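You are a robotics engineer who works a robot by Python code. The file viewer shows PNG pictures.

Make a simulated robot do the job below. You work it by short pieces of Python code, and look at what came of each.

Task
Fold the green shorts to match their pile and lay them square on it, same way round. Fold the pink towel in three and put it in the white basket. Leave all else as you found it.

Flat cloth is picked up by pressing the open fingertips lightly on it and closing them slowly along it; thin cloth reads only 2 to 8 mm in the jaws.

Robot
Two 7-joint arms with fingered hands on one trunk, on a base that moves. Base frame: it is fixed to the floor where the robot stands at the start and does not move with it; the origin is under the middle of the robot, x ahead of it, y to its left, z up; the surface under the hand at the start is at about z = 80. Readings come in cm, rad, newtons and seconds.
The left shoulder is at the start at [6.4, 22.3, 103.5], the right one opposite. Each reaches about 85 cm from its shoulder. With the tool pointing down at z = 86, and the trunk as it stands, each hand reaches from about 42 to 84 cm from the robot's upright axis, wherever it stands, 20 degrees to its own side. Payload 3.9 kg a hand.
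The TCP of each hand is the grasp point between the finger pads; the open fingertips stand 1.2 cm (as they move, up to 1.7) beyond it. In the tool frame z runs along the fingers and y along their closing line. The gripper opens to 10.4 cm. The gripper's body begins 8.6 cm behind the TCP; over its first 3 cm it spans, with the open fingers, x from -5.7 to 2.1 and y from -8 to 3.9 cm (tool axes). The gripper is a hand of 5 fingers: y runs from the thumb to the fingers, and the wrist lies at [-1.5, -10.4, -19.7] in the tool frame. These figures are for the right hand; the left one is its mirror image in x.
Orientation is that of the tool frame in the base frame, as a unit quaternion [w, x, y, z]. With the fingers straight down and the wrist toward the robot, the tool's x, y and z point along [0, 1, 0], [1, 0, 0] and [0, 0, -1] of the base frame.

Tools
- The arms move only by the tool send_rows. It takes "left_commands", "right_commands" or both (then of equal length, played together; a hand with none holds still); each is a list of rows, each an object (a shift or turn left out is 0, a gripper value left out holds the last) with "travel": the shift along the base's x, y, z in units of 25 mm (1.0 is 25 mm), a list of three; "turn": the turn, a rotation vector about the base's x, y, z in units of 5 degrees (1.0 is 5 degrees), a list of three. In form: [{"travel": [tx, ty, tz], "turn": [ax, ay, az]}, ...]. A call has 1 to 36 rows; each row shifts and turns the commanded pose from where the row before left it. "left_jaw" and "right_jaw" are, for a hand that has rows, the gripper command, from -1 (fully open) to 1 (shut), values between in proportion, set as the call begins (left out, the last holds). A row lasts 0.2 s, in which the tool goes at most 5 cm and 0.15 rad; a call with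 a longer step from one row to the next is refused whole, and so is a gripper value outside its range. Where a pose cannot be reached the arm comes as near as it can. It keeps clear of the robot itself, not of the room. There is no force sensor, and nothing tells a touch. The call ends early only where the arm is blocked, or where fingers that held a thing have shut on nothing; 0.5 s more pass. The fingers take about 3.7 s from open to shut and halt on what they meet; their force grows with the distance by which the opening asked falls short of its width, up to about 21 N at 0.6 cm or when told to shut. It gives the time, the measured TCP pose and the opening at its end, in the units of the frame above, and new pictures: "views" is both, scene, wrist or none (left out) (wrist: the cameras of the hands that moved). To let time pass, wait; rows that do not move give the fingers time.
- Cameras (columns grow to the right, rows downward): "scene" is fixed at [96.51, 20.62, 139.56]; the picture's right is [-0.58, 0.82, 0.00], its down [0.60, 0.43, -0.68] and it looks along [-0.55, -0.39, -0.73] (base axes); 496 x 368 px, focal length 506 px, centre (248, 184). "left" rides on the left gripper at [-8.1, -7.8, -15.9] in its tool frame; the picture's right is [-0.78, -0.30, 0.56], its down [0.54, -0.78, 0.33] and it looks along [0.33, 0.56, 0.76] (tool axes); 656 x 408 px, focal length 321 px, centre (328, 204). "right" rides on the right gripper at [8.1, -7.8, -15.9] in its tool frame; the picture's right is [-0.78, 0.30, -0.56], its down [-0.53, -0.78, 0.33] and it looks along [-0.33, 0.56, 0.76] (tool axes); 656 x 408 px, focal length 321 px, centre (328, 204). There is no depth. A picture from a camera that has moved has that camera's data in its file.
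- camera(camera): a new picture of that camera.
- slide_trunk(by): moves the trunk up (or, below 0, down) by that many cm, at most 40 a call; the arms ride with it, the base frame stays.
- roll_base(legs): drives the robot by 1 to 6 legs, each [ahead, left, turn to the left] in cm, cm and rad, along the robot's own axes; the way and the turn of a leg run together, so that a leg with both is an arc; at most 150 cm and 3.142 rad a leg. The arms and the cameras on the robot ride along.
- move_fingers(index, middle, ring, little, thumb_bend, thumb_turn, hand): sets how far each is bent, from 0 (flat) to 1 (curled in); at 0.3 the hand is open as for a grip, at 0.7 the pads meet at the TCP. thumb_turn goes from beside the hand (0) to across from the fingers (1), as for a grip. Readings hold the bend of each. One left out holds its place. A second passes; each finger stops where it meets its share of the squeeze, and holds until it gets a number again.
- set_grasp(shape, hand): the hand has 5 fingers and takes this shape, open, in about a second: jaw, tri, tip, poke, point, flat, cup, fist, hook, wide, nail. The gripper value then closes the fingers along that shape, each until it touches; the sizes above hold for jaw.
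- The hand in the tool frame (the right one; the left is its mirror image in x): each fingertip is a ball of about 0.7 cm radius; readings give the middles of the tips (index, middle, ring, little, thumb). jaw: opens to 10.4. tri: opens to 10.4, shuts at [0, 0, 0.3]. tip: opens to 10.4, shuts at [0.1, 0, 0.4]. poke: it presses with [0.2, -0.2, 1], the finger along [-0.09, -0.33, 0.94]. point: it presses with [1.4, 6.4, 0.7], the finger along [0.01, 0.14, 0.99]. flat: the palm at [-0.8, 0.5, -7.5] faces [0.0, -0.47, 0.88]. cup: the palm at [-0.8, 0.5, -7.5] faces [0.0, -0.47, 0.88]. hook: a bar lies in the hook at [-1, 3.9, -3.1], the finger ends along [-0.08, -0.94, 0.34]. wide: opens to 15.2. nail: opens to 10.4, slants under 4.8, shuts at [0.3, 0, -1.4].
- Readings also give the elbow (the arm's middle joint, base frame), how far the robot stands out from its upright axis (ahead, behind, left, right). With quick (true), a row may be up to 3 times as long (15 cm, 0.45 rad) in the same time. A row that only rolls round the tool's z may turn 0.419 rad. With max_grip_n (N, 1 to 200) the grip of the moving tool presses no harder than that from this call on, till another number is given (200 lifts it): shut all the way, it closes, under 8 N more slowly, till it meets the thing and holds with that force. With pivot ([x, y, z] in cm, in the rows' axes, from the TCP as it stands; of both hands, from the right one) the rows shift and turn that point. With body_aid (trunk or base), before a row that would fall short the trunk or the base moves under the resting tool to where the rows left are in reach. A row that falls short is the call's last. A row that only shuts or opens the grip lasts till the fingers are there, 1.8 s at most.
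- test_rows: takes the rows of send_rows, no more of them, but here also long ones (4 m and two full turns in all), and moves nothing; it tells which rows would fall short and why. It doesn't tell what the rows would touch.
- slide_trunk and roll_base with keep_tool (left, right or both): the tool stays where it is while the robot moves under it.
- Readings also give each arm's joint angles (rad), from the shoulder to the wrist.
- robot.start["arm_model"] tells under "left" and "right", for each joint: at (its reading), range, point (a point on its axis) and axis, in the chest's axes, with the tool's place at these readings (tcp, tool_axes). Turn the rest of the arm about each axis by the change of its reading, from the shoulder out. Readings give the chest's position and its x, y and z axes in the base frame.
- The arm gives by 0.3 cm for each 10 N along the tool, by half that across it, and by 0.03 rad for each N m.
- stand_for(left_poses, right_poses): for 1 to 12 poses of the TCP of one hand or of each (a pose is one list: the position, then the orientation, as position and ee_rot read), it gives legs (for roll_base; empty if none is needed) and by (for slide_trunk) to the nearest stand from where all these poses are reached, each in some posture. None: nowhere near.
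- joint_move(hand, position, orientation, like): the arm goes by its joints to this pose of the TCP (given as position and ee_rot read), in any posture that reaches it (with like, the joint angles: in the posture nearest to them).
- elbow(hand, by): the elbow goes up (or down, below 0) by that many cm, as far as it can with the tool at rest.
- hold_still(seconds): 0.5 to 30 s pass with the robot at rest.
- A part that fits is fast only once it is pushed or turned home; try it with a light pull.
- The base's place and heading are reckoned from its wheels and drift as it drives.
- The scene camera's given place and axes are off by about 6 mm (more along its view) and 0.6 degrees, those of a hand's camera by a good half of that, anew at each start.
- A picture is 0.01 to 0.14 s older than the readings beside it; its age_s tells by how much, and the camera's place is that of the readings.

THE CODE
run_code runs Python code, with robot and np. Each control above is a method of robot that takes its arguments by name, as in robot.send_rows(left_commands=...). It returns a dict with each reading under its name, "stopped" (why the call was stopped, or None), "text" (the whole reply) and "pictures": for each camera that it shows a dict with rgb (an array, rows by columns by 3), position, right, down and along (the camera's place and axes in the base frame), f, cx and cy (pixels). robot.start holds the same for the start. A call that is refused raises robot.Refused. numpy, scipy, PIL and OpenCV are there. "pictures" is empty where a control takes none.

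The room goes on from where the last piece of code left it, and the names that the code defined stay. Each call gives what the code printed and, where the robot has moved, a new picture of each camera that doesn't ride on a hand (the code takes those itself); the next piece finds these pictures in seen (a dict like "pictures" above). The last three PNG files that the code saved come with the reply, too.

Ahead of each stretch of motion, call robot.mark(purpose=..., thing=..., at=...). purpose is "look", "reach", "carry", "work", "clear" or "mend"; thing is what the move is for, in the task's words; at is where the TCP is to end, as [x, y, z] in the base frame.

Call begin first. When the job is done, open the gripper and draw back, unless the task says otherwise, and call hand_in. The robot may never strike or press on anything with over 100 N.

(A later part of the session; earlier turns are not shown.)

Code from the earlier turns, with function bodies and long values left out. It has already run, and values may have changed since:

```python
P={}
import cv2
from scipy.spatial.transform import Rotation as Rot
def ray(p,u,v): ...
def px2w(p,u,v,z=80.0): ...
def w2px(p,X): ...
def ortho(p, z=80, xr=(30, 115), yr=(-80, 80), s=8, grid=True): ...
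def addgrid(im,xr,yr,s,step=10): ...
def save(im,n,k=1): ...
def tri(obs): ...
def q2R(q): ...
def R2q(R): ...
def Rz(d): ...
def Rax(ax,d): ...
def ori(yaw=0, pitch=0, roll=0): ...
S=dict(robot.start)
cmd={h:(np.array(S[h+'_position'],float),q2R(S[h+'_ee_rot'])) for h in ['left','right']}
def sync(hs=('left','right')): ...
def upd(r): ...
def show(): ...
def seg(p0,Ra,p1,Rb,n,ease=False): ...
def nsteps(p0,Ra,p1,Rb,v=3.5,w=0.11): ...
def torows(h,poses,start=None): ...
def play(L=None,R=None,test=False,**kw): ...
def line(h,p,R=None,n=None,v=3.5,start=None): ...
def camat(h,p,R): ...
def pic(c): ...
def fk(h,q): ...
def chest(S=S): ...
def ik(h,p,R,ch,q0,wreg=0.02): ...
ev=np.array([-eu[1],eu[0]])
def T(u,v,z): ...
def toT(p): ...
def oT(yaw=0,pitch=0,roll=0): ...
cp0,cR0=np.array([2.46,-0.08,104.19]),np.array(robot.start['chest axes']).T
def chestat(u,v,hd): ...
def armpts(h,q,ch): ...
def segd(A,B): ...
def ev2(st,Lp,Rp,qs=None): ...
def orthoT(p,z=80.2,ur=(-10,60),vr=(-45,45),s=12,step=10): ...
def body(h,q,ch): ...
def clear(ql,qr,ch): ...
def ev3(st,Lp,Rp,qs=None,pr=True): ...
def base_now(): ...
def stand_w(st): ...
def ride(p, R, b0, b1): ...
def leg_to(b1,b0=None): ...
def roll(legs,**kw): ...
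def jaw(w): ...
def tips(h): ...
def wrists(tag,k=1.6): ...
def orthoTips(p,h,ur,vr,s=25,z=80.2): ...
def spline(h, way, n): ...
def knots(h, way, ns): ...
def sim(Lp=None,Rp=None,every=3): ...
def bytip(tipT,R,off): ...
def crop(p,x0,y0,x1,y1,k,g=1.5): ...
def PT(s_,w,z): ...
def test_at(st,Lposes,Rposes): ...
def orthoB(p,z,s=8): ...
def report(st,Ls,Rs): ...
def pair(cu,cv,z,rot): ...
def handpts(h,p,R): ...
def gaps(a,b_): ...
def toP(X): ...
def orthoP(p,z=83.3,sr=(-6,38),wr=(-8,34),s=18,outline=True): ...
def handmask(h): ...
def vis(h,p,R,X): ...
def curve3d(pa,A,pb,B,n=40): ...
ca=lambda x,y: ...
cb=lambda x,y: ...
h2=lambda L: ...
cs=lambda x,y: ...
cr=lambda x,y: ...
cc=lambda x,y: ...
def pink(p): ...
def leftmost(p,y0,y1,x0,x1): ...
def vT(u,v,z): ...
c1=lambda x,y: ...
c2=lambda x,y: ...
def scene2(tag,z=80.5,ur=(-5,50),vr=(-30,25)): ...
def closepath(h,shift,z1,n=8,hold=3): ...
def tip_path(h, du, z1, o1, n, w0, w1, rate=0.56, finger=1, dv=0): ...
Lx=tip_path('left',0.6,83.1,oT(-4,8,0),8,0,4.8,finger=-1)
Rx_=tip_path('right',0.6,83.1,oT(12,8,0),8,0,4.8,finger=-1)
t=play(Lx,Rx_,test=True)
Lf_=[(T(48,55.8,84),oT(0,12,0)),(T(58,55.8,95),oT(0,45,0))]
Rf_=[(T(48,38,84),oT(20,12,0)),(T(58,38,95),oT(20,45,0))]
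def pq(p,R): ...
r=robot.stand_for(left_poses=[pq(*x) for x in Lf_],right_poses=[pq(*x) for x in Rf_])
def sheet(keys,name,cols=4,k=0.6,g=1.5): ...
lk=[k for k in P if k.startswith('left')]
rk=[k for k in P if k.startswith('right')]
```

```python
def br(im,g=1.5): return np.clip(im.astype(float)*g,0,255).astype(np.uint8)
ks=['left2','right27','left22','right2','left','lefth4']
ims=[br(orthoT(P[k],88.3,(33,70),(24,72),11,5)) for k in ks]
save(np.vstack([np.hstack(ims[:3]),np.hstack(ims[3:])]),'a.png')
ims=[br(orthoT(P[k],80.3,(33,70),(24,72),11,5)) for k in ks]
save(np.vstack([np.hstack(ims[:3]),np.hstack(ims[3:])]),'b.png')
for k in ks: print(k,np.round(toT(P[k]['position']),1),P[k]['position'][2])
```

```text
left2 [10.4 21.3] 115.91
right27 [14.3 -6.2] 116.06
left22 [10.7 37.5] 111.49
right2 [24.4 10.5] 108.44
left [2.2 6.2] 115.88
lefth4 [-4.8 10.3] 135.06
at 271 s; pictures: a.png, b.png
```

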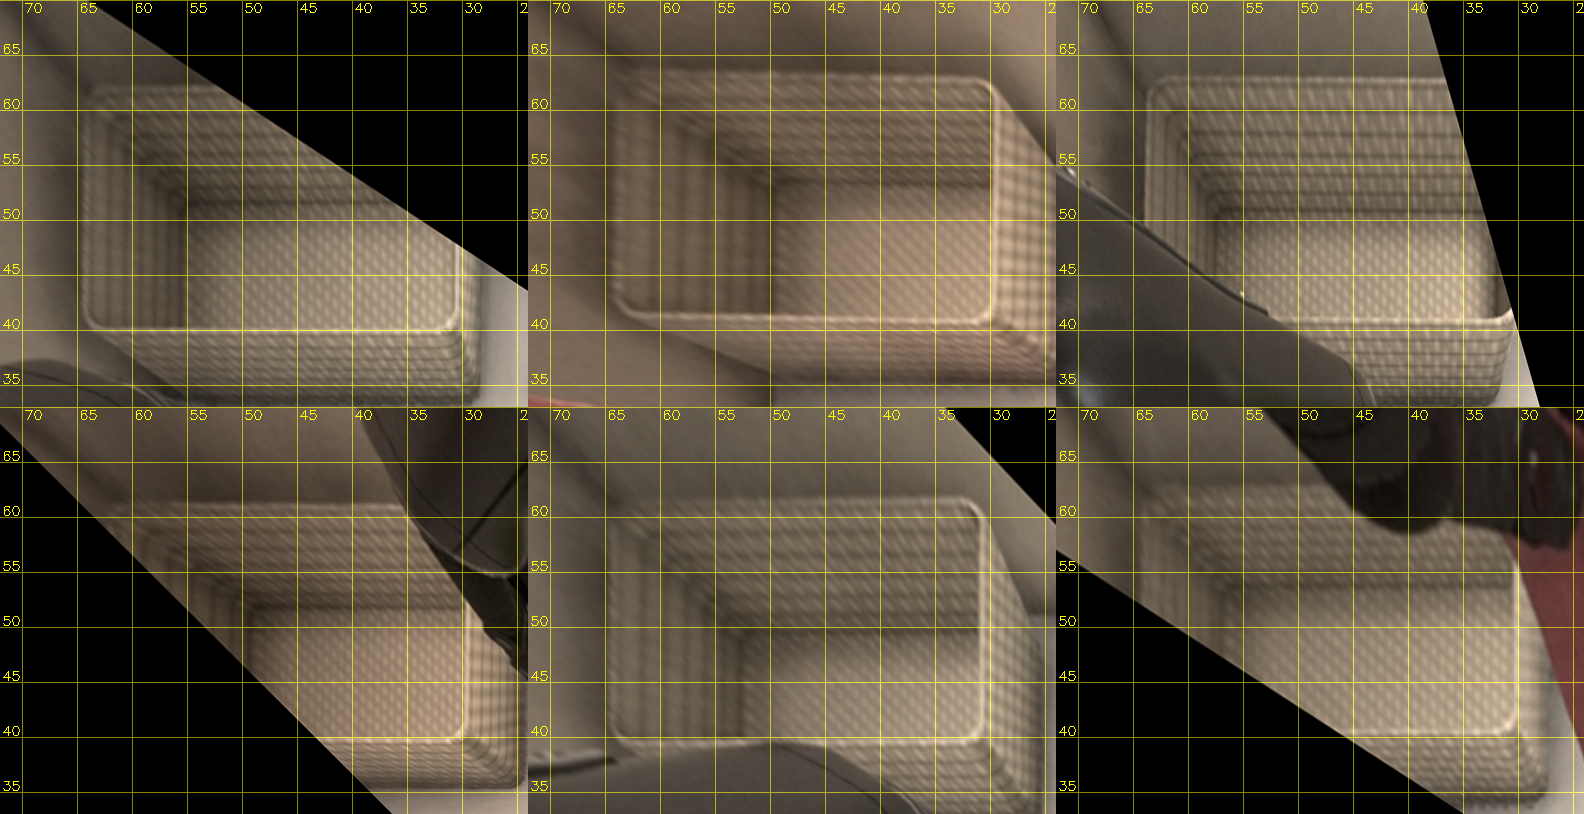

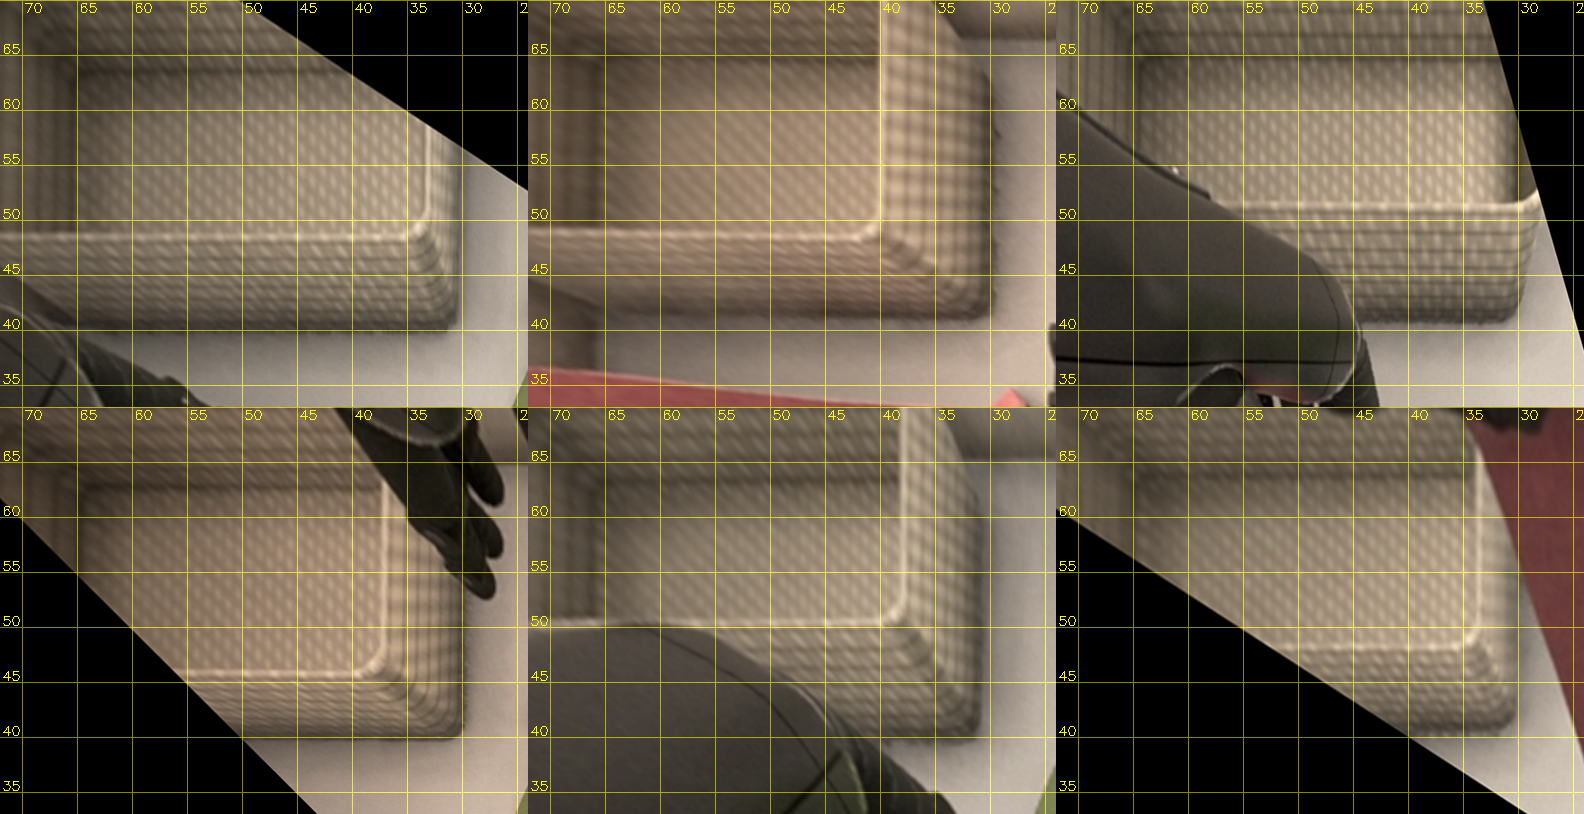

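```python
for u in (50,53,56,59,63):
    for z in (94,):
        Rr=line('right',T(u,-12.6,z),oT(0,50,0),n=12)
        r=robot.test_rows(right_commands=torows('right',Rr))
        print(u,z,[l for l in r['text'].split('\n') if 'fingertips' not in l])
print(robot.start['text'][:1500])
```

```text
50 94 ['every row is in reach']
53 94 ['every row is in reach']
56 94 ['every row is in reach']
59 94 ['right hand would fall short: row 11, 12 (row 11: the arm is stretched; short by 1.4 cm and 0.052 rad; the last pose is in reach with the trunk moved by -15.0 cm; with body_aid the robot looks for a place from which the rows are in reach)']
63 94 ['right hand would fall short: row 8, 9, 10, 11, 12 (row 8: the arm is stretched; short by 1.2 cm and 0.035 rad; the last pose is in reach with the trunk moved by -15.0 cm; with body_aid the robot looks for a place from which the rows are in reach)']
time: 0.0
left_position: [58.73, 14.25, 99.92]
left_ee_rot: [-0.001, 0.706, 0.708, -0.001]
left_grip_width: 10.36
left_shape: jaw
left_bend: [0.3, 0.3, 0.3, 0.3, 0.3, 0.97]
left_fingertips: [[-0.63, 5.77, 0.33], [1.01, 5.89, 0.35], [2.83, 5.99, -0.03], [4.35, 5.7, -1.85], [0.07, -5.81, 0.14]]
left_joint angles: [1.834, 0.599, -1.15, 1.674, 1.114, -1.682, 0.951]
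left_elbow: [34.3, 39.2, 106.4]
right_position: [53.5, -23.75, 91.67]
right_ee_rot: [-0.001, 0.707, 0.707, -0.001]
right_grip_width: 10.36
right_shape: jaw
right_bend: [0.3, 0.3, 0.3, 0.3, 0.3, 0.97]
right_fingertips: [[0.52, 5.77, 0.3], [-1.08, 5.85, 0.37], [-2.83, 5.96, 0.01], [-4.28, 5.68, -1.89], [0.04, -5.9, 0.22]]
right_joint angles: [1.367, 0.867, -0.785, 2.0, -2.162, 1.707, -2.307]
right_elbow: [27.5, -46.4, 96.3]
trunk travel left (down, up): [-16.1, 23.0]
robot x, y, heading: [0.24, 0.03, 0.001]
stands out: [66.0, 43.0, 47.0, 54.0]
chest position: [2.7, -0.05, 104.19]
chest axes: [[0.9818, 0.0001, -0.19], [0.0, 1.0, 0.0005], [0.19, -0.0005, 0.9818]]
at 271 s; pictures: scene
```

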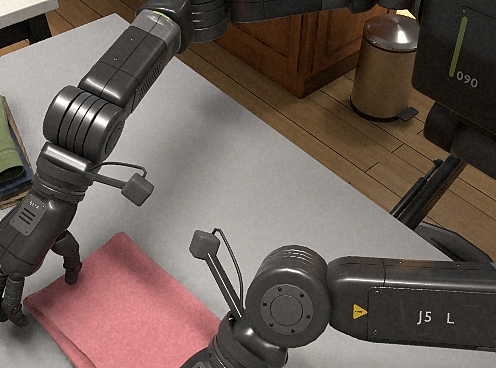

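```python
import re
def probe(u,z,pitch=50):
    Rr=line('right',T(u,-12.6,z),oT(0,pitch,0),n=1)
    r=robot.test_rows(right_commands=torows('right',Rr)); t=r['text']
    m=re.search(r'trunk moved by (-?[\d.]+)',t); s=re.search(r'short by ([\d.]+)',t)
    return 'ok' if 'every row' in t else (('tr '+m.group(1)) if m else 'no')+' short '+(s.group(1) if s else '?')
for z in (86,94,102):
    print(z,[(u,probe(u,z)) for u in (56,57,58,59,61,64,67,70,74)])
for k,p in P.items():
    if isinstance(p,dict) and 'position' in p and toT(p['position'])[0]<-3: print(k,np.round(toT(p['position']),1),p['position'][2])
```

```text
86 [(56, 'ok'), (57, 'tr -10.0 short 1.3'), (58, 'tr -10.0 short 2.2'), (59, 'tr -15.0 short 3.3'), (61, 'tr -10.0 short 6.1'), (64, 'tr -15.0 short 9.7'), (67, 'tr -15.0 short 13.4'), (70, 'tr -15.0 short 17.1'), (74, 'tr -15.0 short 21.8')]
94 [(56, 'ok'), (57, 'ok'), (58, 'tr -15.0 short 1.1'), (59, 'tr -15.0 short 2.5'), (61, 'tr -10.0 short 5.5'), (64, 'tr -15.0 short 9.9'), (67, 'tr -15.0 short 13.9'), (70, 'no short 17.7'), (74, 'tr -15.0 short 22.5')]
102 [(56, 'ok'), (57, 'ok'), (58, 'tr -5.0 short 1.1'), (59, 'tr -5.0 short 3.0'), (61, 'tr -15.0 short 6.6'), (64, 'tr -15.0 short 11.4'), (67, 'no short 15.7'), (70, 'no short 19.7'), (74, 'tr -15.0 short 24.6')]
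left10 [-5.1 -4.1] 110.88
left11 [-5.1 -4.1] 110.88
leftl3 [-3.8 20.8] 108.54
lefth4 [-4.8 10.3] 135.06
righth4 [-3.8 -5.2] 135.26
at 271 s; pictures: scene
```

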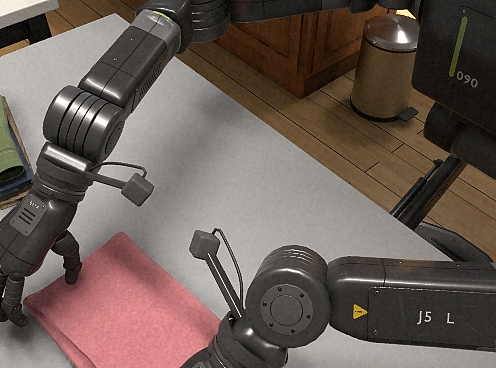

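```python
p=P['s_h4'] if False else P['s_g2']
p=P['s_h1']; p=P['s_h3'] if False else P['s_m7'] if False else P['s_h1']
p=P['s_l3']
save(crop(p,340,0,496,300,4,2.5),'s.png')
v0=toT(p['position'])[1]
for nm,a in [('led top',(465,17)),('led bot',(453,75)),('label',(467,77)),('corner low',(415,88)),('corner top',(421,20)),('low edge',(450,108)),('low edge2',(490,122)),('cyl',(425,133)),('cyl2',(440,148))]:
    d=ray(p,*a); o=[]
    for vv in (9.6,0,-3,19):
        X=p['position']+d*(vv-v0)/(d[:2]@ev); o.append((vv,round(toT(X)[0],1),round(X[2],1)))
    print(nm,o)
print(np.round(toT(np.array(S['chest position'])),1))
```

```text
led top [(9.6, np.float64(-4.9), np.float64(113.3)), (0, np.float64(-26.4), np.float64(101.4)), (-3, np.float64(-33.1), np.float64(97.8)), (19, np.float64(16.2), np.float64(124.8))]
led bot [(9.6, np.float64(-6.9), np.float64(105.3)), (0, np.float64(-29.3), np.float64(89.9)), (-3, np.float64(-36.3), np.float64(85.0)), (19, np.float64(15.1), np.float64(120.4))]
label [(9.6, np.float64(-11.0), np.float64(103.1)), (0, np.float64(-35.3), np.float64(86.7)), (-3, np.float64(-42.9), np.float64(81.6)), (19, np.float64(12.8), np.float64(119.1))]
corner low [(9.6, np.float64(1.2), np.float64(107.3)), (0, np.float64(-17.7), np.float64(92.9)), (-3, np.float64(-23.6), np.float64(88.3)), (19, np.float64(19.6), np.float64(121.5))]
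corner top [(9.6, np.float64(3.8), np.float64(116.1)), (0, np.float64(-13.9), np.float64(105.6)), (-3, np.float64(-19.4), np.float64(102.3)), (19, np.float64(21.0), np.float64(126.4))]
low edge [(9.6, np.float64(-9.4), np.float64(99.1)), (0, np.float64(-33.0), np.float64(80.9)), (-3, np.float64(-40.4), np.float64(75.3)), (19, np.float64(13.7), np.float64(116.9))]
low edge2 [(9.6, np.float64(-26.4), np.float64(87.4)), (0, np.float64(-57.6), np.float64(64.0)), (-3, np.float64(-67.3), np.float64(56.6)), (19, np.float64(4.2), np.float64(110.4))]
cyl [(9.6, np.float64(-4.8), np.float64(97.6)), (0, np.float64(-26.3), np.float64(78.7)), (-3, np.float64(-33.0), np.float64(72.8)), (19, np.float64(16.3), np.float64(116.1))]
cyl2 [(9.6, np.float64(-11.0), np.float64(91.2)), (0, np.float64(-35.3), np.float64(69.5)), (-3, np.float64(-42.9), np.float64(62.7)), (19, np.float64(12.8), np.float64(112.5))]
[-30.9   9.6]
at 271 s; pictures: s.png
```

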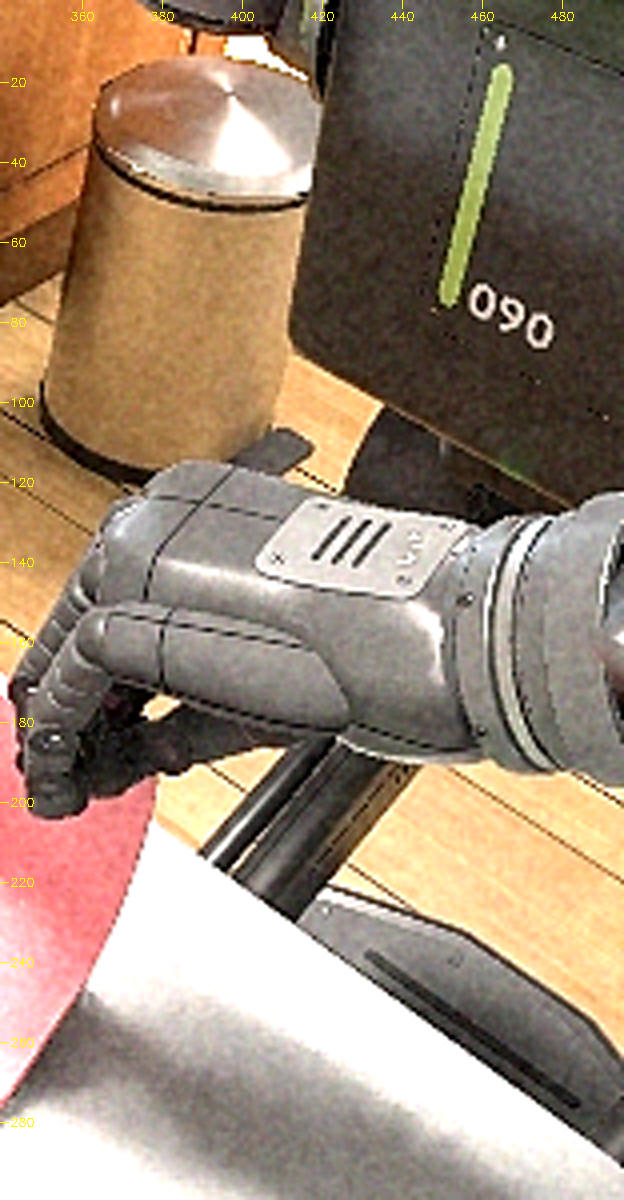

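```python
RL=oT(4,11,0); RR=oT(24,11,0)
La=knots('left',[(T(37,13,89),oT(-2,9,0)),(T(27.2,11,91.5),RL)],[3,6])
Ra=knots('right',[(T(38.8,-9.8,89),oT(16,9,0)),(T(28.7,-8.9,91.5),RR)],[3,6])
t=play(La,Ra,test=True); sim(La,Ra,3); print(gaps(La[-1],Ra[-1]))
if 'every row' in t['text']:
    robot.mark(purpose='reach',thing='pink towel',at=[float(x) for x in T(28.7,-8.9,82)])
    r=play(La,Ra,left_jaw=jaw(4.6),right_jaw=jaw(4.8)); show()
    P['leftj0']=pic('left'); P['rightj0']=pic('right')
    r=robot.slide_trunk(by=-4); upd(r); print(r['stopped']); show(); print(S['chest axes'],S['stands out'])
    wrists('j1',1.3); scene2('j1',81.0,(-5,50),(-25,30))
```

```text
every row is in reach
left fingertips at the last pose, as now bent (base frame): [[80.1, 3.8, 91.9], [80.4, 5.5, 91.9], [80.7, 7.2, 92.3], [80.8, 8.7, 93.5], [73.0, 5.6, 90.6]]
right fingertips at the last pose, as now bent (base frame): [[76.9, -13.4, 91.9], [77.2, -15.1, 91.9], [77.5, -16.7, 92.2], [77.7, -18.2, 93.5], [69.7, -15.3, 90.5]]
2  l err 0.0 elb [  5.  39. 109.] wr [ 24.  15. 107.] r err 0.0 elb [  0. -30. 104.] wr [ 26. -15. 107.] clr 4.1
5  l err 0.0 elb [  4.  40. 110.] wr [ 19.  13. 108.] r err 0.0 elb [ -2. -33. 105.] wr [ 22. -16. 108.] clr 3.2
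8  l err 0.0 elb [  4.  40. 112.] wr [ 13.  12. 109.] r err 0.0 elb [ -5. -37. 105.] wr [ 17. -16. 109.] clr 2.2
[(7.6, 'cam', 'cam'), (16.4, 'cam', 'mid'), (17.1, 'cam', 'thumb')]
t 273.3 stopped None base [16.97, 17.96, -0.242] chest [19.64, 17.26, 104.19] trunk [-16.1, 23.0]
left [76.63, 5.08, 91.55] cmd [76.42  4.95 91.5 ] rot err 0.005 w 4.58 q [2.039, 0.332, -1.749, 1.676, 0.981, -1.354, 1.532] elb [60.3, 39.2, 111.9]
right [73.42, -14.67, 91.56] cmd [ 73.2  -14.75  91.5 ] rot err 0.004 w 4.72 q [1.803, 0.874, -1.456, 1.719, 1.232, -0.955, 0.522] elb [33.8, -33.8, 104.7]
None
t 274.5 stopped None base [16.97, 17.96, -0.242] chest [21.47, 16.79, 99.78] trunk [-12.1, 27.0]
left [76.51, 5.06, 87.74] cmd [76.42  4.95 91.5 ] rot err 0.002 w 4.58 q [1.588, 0.253, -1.07, 1.744, 0.534, -1.801, 1.154] elb [62.5, 36.3, 92.1]
right [73.33, -14.7, 87.77] cmd [ 73.2  -14.75  91.5 ] rot err 0.006 w 4.72 q [1.454, 0.778, -0.84, 1.796, 1.044, -1.297, 0.407] elb [36.7, -32.5, 91.2]
[[0.9375, -0.2342, -0.2574], [0.2427, 0.9701, 0.001], [0.2494, -0.0634, 0.9663]] [69.0, 44.0, 36.0, 52.0]
at 274 s; pictures: scene, a.png, b.png, s.png
```

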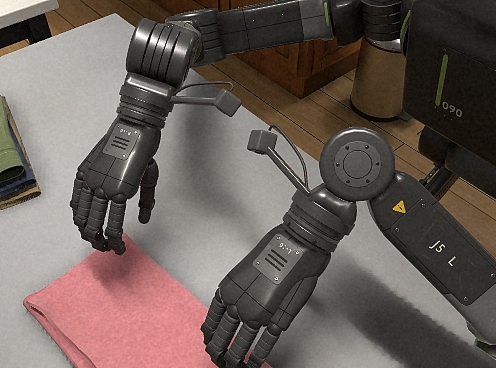

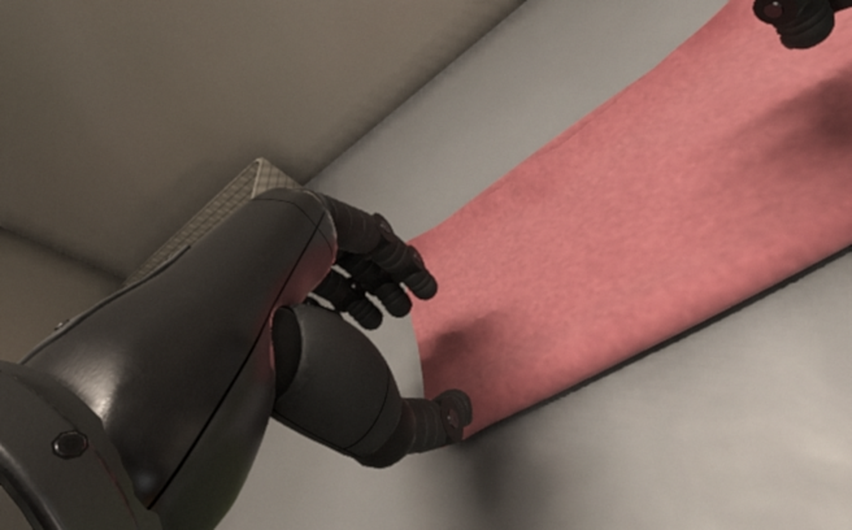

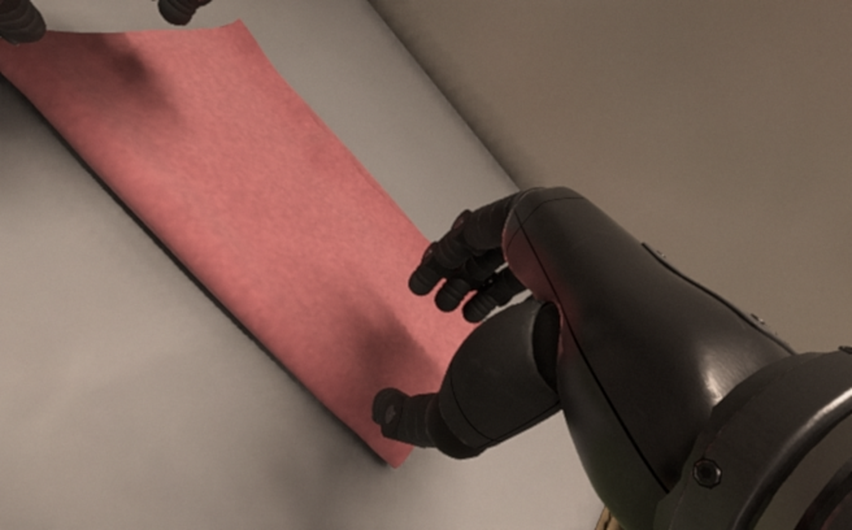

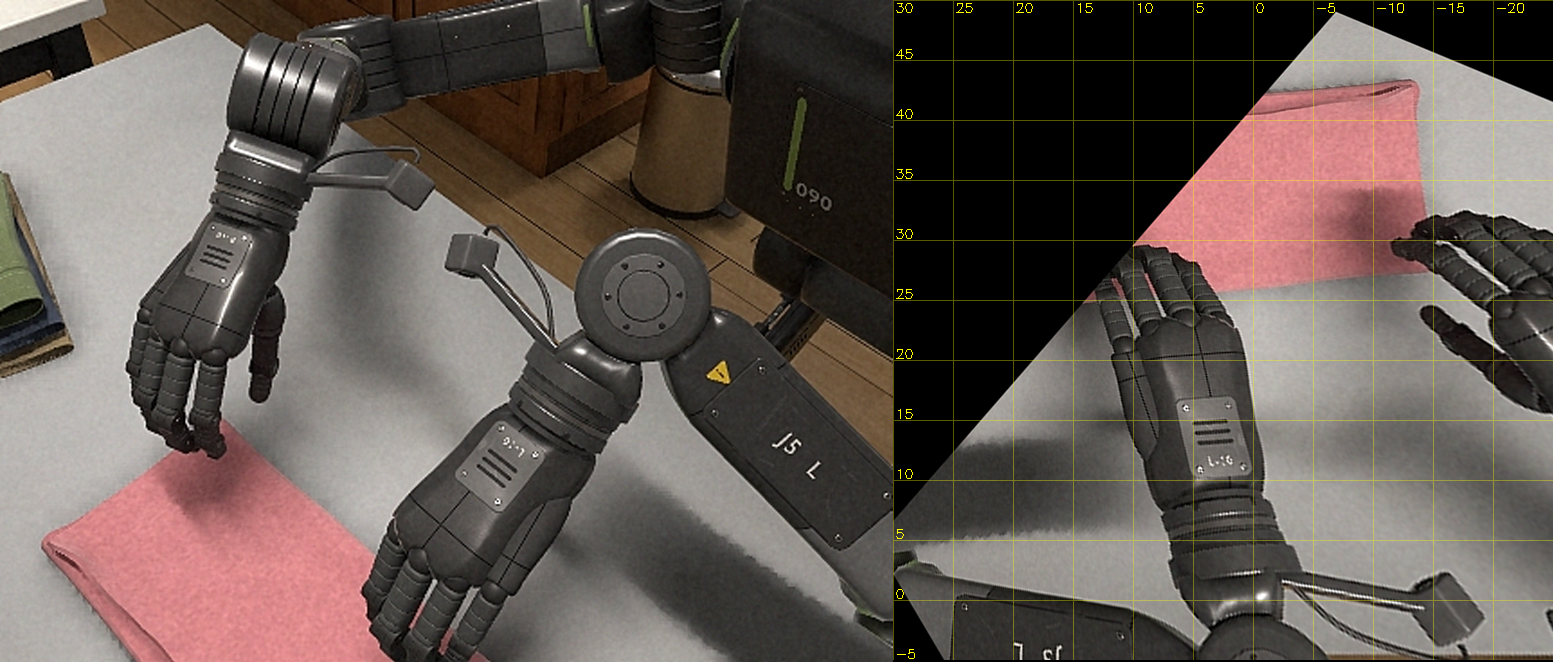

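```python
sync(); print({h:(np.round(toT(cmd[h][0]),2),cmd[h][0][2]) for h in cmd})
save(np.hstack([orthoTips(P['leftj1'],'left',(18,47),(-17,21),20,81.0),orthoTips(P['rightj1'],'right',(18,47),(-17,21),20,81.0)]),'o.png')
save(np.hstack([orthoT(P['leftj0'],81.0,(18,47),(-17,21),20,5),orthoT(P['rightj0'],81.0,(18,47),(-17,21),20,5)]),'a.png')
print(tips('left'),tips('right'))
```

```text
{'left': (array([27.26, 11.13]), np.float64(87.74)), 'right': (array([28.81, -8.82]), np.float64(87.77))}
[[30.32 10.79 87.97]
 [30.18 12.39 87.89]
 [30.02 14.15 88.39]
 [30.   15.63 89.54]
 [24.35 10.96 86.89]] [[ 31.42  -7.06  88.04]
 [ 32.15  -8.57  87.96]
 [ 32.77 -10.04  88.26]
 [ 33.39 -11.44  89.6 ]
 [ 26.07 -10.01  86.86]]
at 274 s; pictures: o.png, a.png
```

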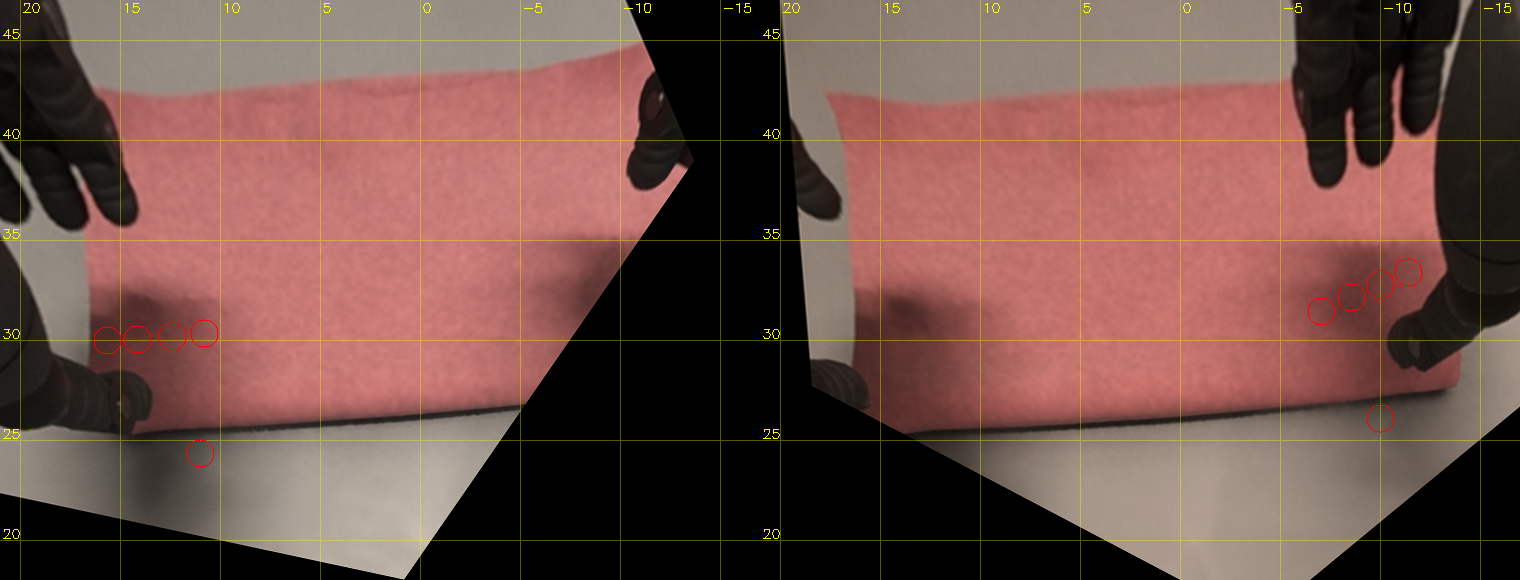

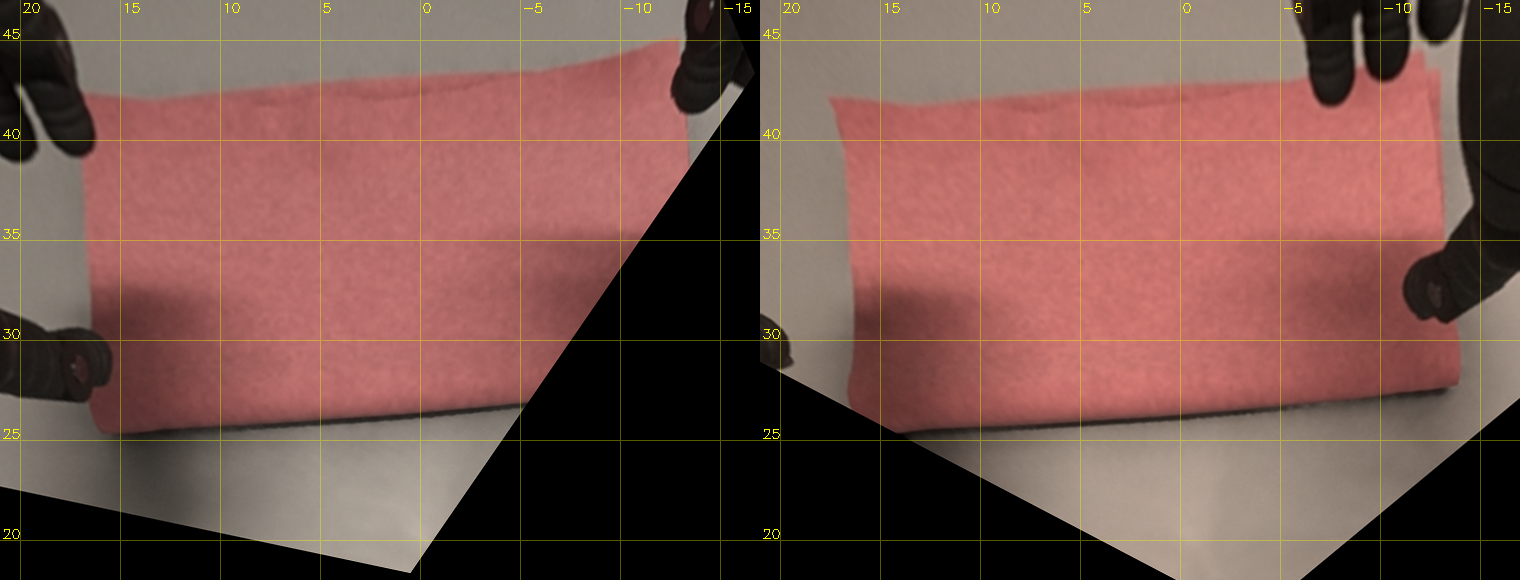

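```python
RL=oT(4,9,0); RR=oT(24,9,0)
Ld=line('left',T(27.35,11.1,81.25),RL,n=5); Rd=line('right',T(28.9,-8.8,81.25),RR,n=5)
t=play(Ld,Rd,test=True); q=sim(Ld,Rd,2); print({h:np.round(q[h],2) for h in q})
for h in ('left','right'): print(h,np.round(toT(np.array(S[h+'_elbow'])),1),S[h+'_elbow'][2])
```

```text
every row is in reach
left fingertips at the last pose, as now bent (base frame): [[79.5, 3.9, 81.2], [79.8, 5.6, 81.2], [80.0, 7.3, 81.6], [80.4, 8.7, 82.8], [73.8, 5.5, 80.3]]
right fingertips at the last pose, as now bent (base frame): [[76.4, -13.5, 81.1], [76.7, -15.2, 81.1], [77.1, -16.7, 81.5], [77.4, -18.3, 82.8], [70.4, -15.2, 80.3]]
1  l err 0.0 elb [ 6. 38. 91.] wr [ 13.  12. 103.] r err 0.0 elb [ -3. -35.  90.] wr [ 17. -16. 103.] clr 2.1
3  l err 0.0 elb [ 5. 39. 89.] wr [ 14.  12. 100.] r err 0.0 elb [ -3. -35.  89.] wr [ 17. -16. 100.] clr 2.0
4  l err 0.0 elb [ 5. 39. 89.] wr [14. 12. 99.] r err 0.0 elb [ -4. -35.  89.] wr [ 17. -16.  99.] clr 2.0
{'left': array([ 1.48,  0.27, -1.13,  1.73,  0.47, -1.71,  1.19]), 'right': array([ 1.34,  0.78, -0.88,  1.77,  0.98, -1.2 ,  0.39])}
left [ 6.3 38.2] 92.1
right [ -2.6 -34.7] 91.2
at 274 s; pictures: scene
```

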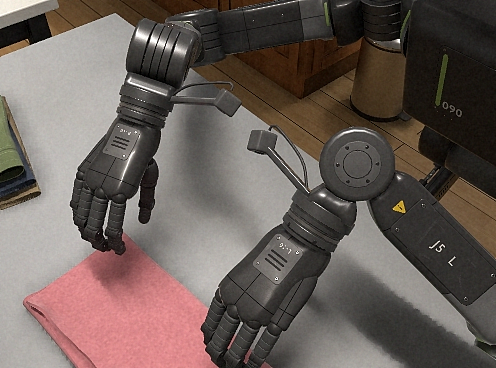

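```python
r=play(Ld,Rd); show(); print(tips('left'),tips('right'))
```

```text
t 276.0 stopped None base [16.97, 17.96, -0.242] chest [21.27, 16.88, 99.82] trunk [-12.1, 27.0]
left [76.55, 4.97, 81.69] cmd [76.59  5.01 81.25] rot err 0.008 w 4.6 q [1.478, 0.269, -1.119, 1.733, 0.466, -1.719, 1.178] elb [61.6, 37.1, 88.7]
right [73.4, -14.65, 81.67] cmd [ 73.42 -14.7   81.25] rot err 0.005 w 4.72 q [1.346, 0.78, -0.876, 1.778, 0.984, -1.211, 0.389] elb [35.8, -32.3, 88.7]
[[30.38 10.71 81.84]
 [30.25 12.32 81.76]
 [30.09 14.07 82.27]
 [30.11 15.55 83.41]
 [24.39 10.88 80.92]] [[ 31.47  -6.97  81.82]
 [ 32.2   -8.48  81.74]
 [ 32.85  -9.94  82.04]
 [ 33.53 -11.32  83.38]
 [ 26.11 -10.05  80.88]]
at 276 s; pictures: scene
```

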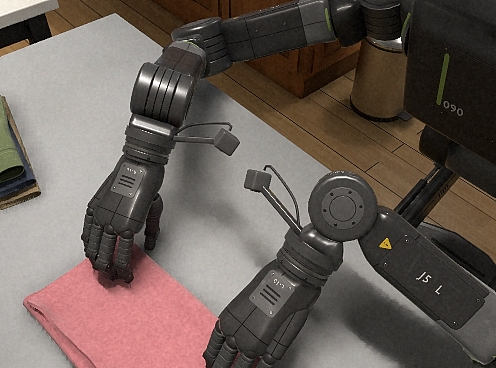

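```python
Lx=tip_path('left',0,81.4,oT(4,20,0),8,4.6,0); Rx_=tip_path('right',0,81.4,oT(24,20,0),8,4.7,0)
Lx+= [Lx[-1]]*3; Rx_+=[Rx_[-1]]*3
t=play(Lx,Rx_,test=True); sim(Lx,Rx_,4)
if 'every row' in t['text']:
    r=play(Lx,Rx_,left_jaw=1,right_jaw=1); print(tips('left'),tips('right'),S['left_grip_width'],S['right_grip_width'])
    wrists('k0',1.4)
```

```text
every row is in reach
left fingertips at the last pose, as now bent (base frame): [[81.6, 3.5, 82.0], [81.9, 5.2, 82.0], [82.0, 6.9, 82.4], [82.2, 8.4, 83.6], [76.1, 5.1, 80.1]]
right fingertips at the last pose, as now bent (base frame): [[78.5, -13.1, 82.0], [78.8, -14.8, 82.0], [79.1, -16.4, 82.3], [79.1, -18.0, 83.6], [72.8, -14.8, 80.0]]
3  l err 0.0 elb [ 5. 39. 88.] wr [13. 12. 98.] r err 0.0 elb [ -4. -35.  88.] wr [ 17. -16.  98.] clr 2.1
7  l err 0.0 elb [ 5. 39. 88.] wr [13. 12. 96.] r err 0.0 elb [ -5. -35.  87.] wr [ 16. -16.  96.] clr 2.1
10  l err 0.0 elb [ 5. 39. 88.] wr [13. 12. 96.] r err 0.0 elb [ -5. -35.  87.] wr [ 16. -16.  96.] clr 2.1
[[30.15 10.65 81.7 ]
 [30.05 12.42 81.74]
 [29.4  14.06 81.79]
 [29.09 15.59 83.09]
 [28.19 11.07 80.96]] [[ 30.94  -6.94  81.59]
 [ 32.03  -8.54  81.64]
 [ 32.05 -10.33  81.94]
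 [ 32.38 -11.69  83.08]
 [ 29.5   -8.13  81.1 ]] 0.0 0.0
at 279 s; pictures: scene, a.png, b.png
```

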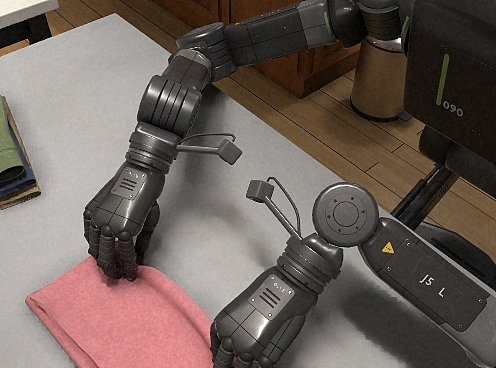

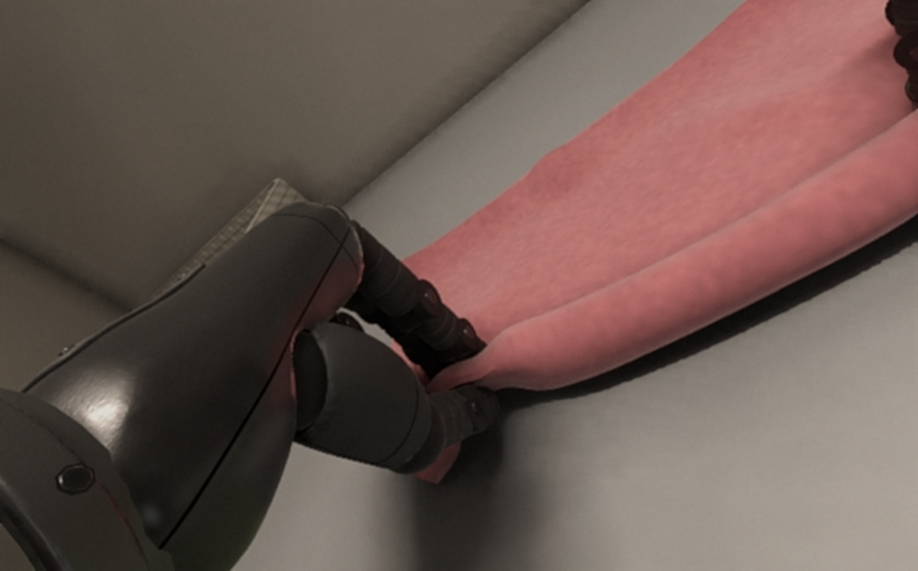

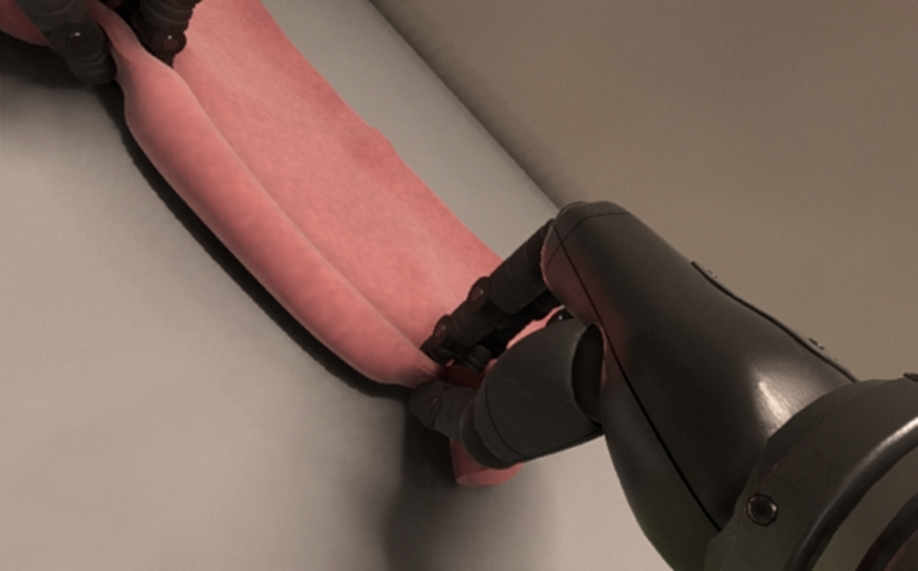

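```python
pl0,pr0=toT(cmd['left'][0]),toT(cmd['right'][0]); print(pl0,pr0,np.linalg.norm(pl0-pr0))
Lx=line('left',T(pl0[0]+6.5,pl0[1]+0.5,90.5),oT(4,36,0),n=7); Rx_=line('right',T(pr0[0]+6.5,pr0[1]+0.5,90.5),oT(24,36,0),n=7)
t=play(Lx,Rx_,test=True); sim(Lx,Rx_,3)
if 'every row' in t['text']:
    robot.mark(purpose='carry',thing='pink towel',at=[float(x) for x in T(47.5,38,85.5)])
    r=play(Lx,Rx_); show(); wrists('k1',1.4); P['s_k1']=pic('scene'); save(crop(P['s_k1'],0,150,260,368,4,1.3),'s.png')
```

```text
[29.51662189 11.25150496] [30.88633317 -7.9156275 ] 19.216010918182167
every row is in reach
left fingertips at the last pose, as now bent (base frame): [[85.7, 2.8, 90.3], [86.0, 4.6, 90.3], [85.8, 6.3, 90.3], [85.4, 7.9, 91.4], [84.2, 3.6, 89.1]]
right fingertips at the last pose, as now bent (base frame): [[82.3, -14.5, 90.1], [83.0, -16.3, 90.3], [82.6, -18.1, 90.3], [82.3, -19.5, 91.4], [80.9, -15.3, 89.1]]
2  l err 0.0 elb [ 5. 39. 90.] wr [14. 12. 98.] r err 0.0 elb [ -4. -34.  87.] wr [ 18. -16.  98.] clr 2.5
5  l err 0.0 elb [ 6. 39. 92.] wr [ 16.  12. 100.] r err 0.0 elb [ -3. -33.  88.] wr [ 19. -17. 100.] clr 3.0
6  l err 0.0 elb [ 6. 39. 92.] wr [ 16.  12. 100.] r err 0.0 elb [ -3. -33.  88.] wr [ 20. -17. 100.] clr 3.0
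t 281.3 stopped None base [16.97, 17.96, -0.242] chest [21.57, 16.77, 99.73] trunk [-12.1, 27.0]
left [85.23, 3.55, 90.39] cmd [85.17  3.6  90.5 ] rot err 0.004 w 0.0 q [1.587, 0.288, -1.21, 1.658, 0.122, -1.478, 1.223] elb [62.5, 37.4, 91.8]
right [81.99, -15.3, 90.29] cmd [ 81.99 -15.35  90.5 ] rot err 0.003 w 0.0 q [1.325, 0.721, -0.775, 1.677, 0.813, -0.801, 0.37] elb [37.0, -31.2, 87.7]
at 282 s; pictures: scene, a.png, b.png, s.png
```

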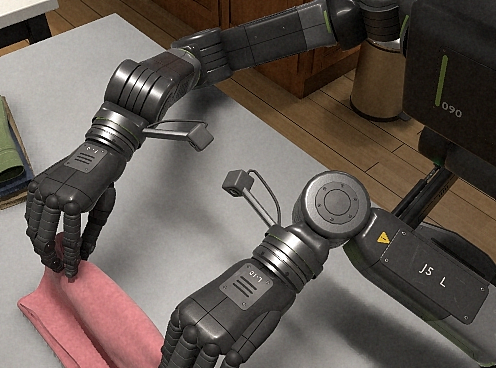

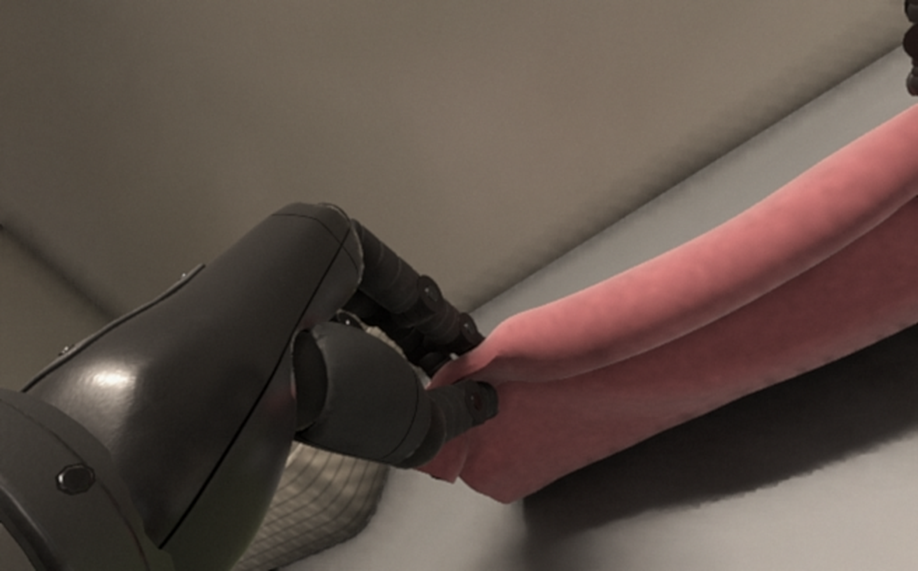

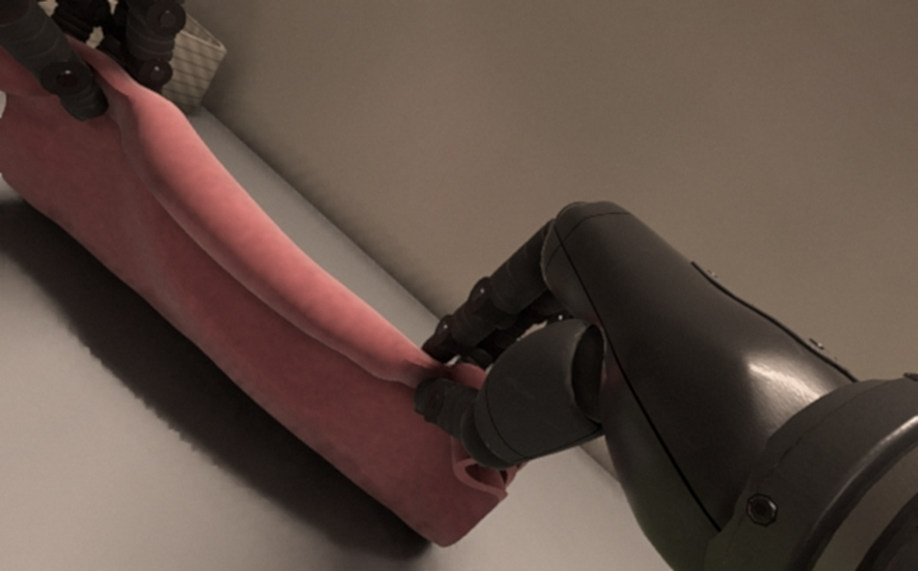

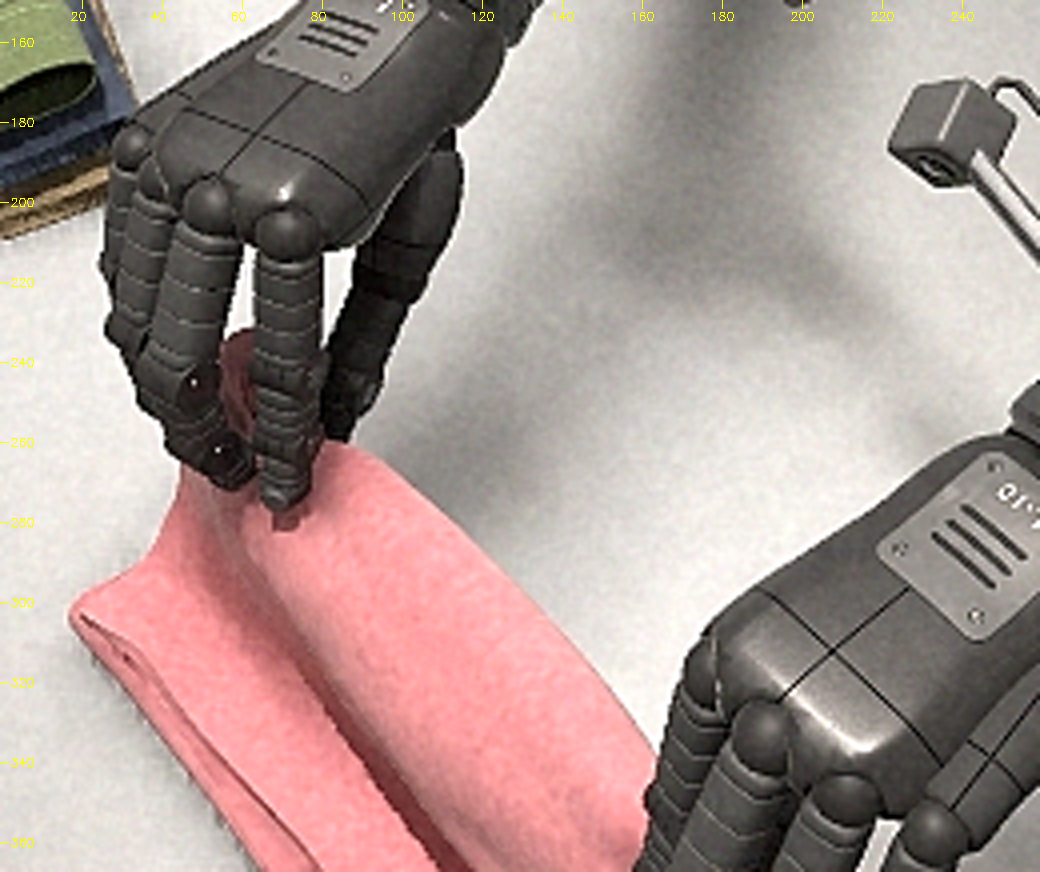

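```python
save(crop(P['rightk1'],285,235,395,400,6,2.2),'b.png'); save(crop(P['leftk1'],280,235,390,370,6,2.2),'a.png')
```

```text
at 282 s; pictures: b.png, a.png
```

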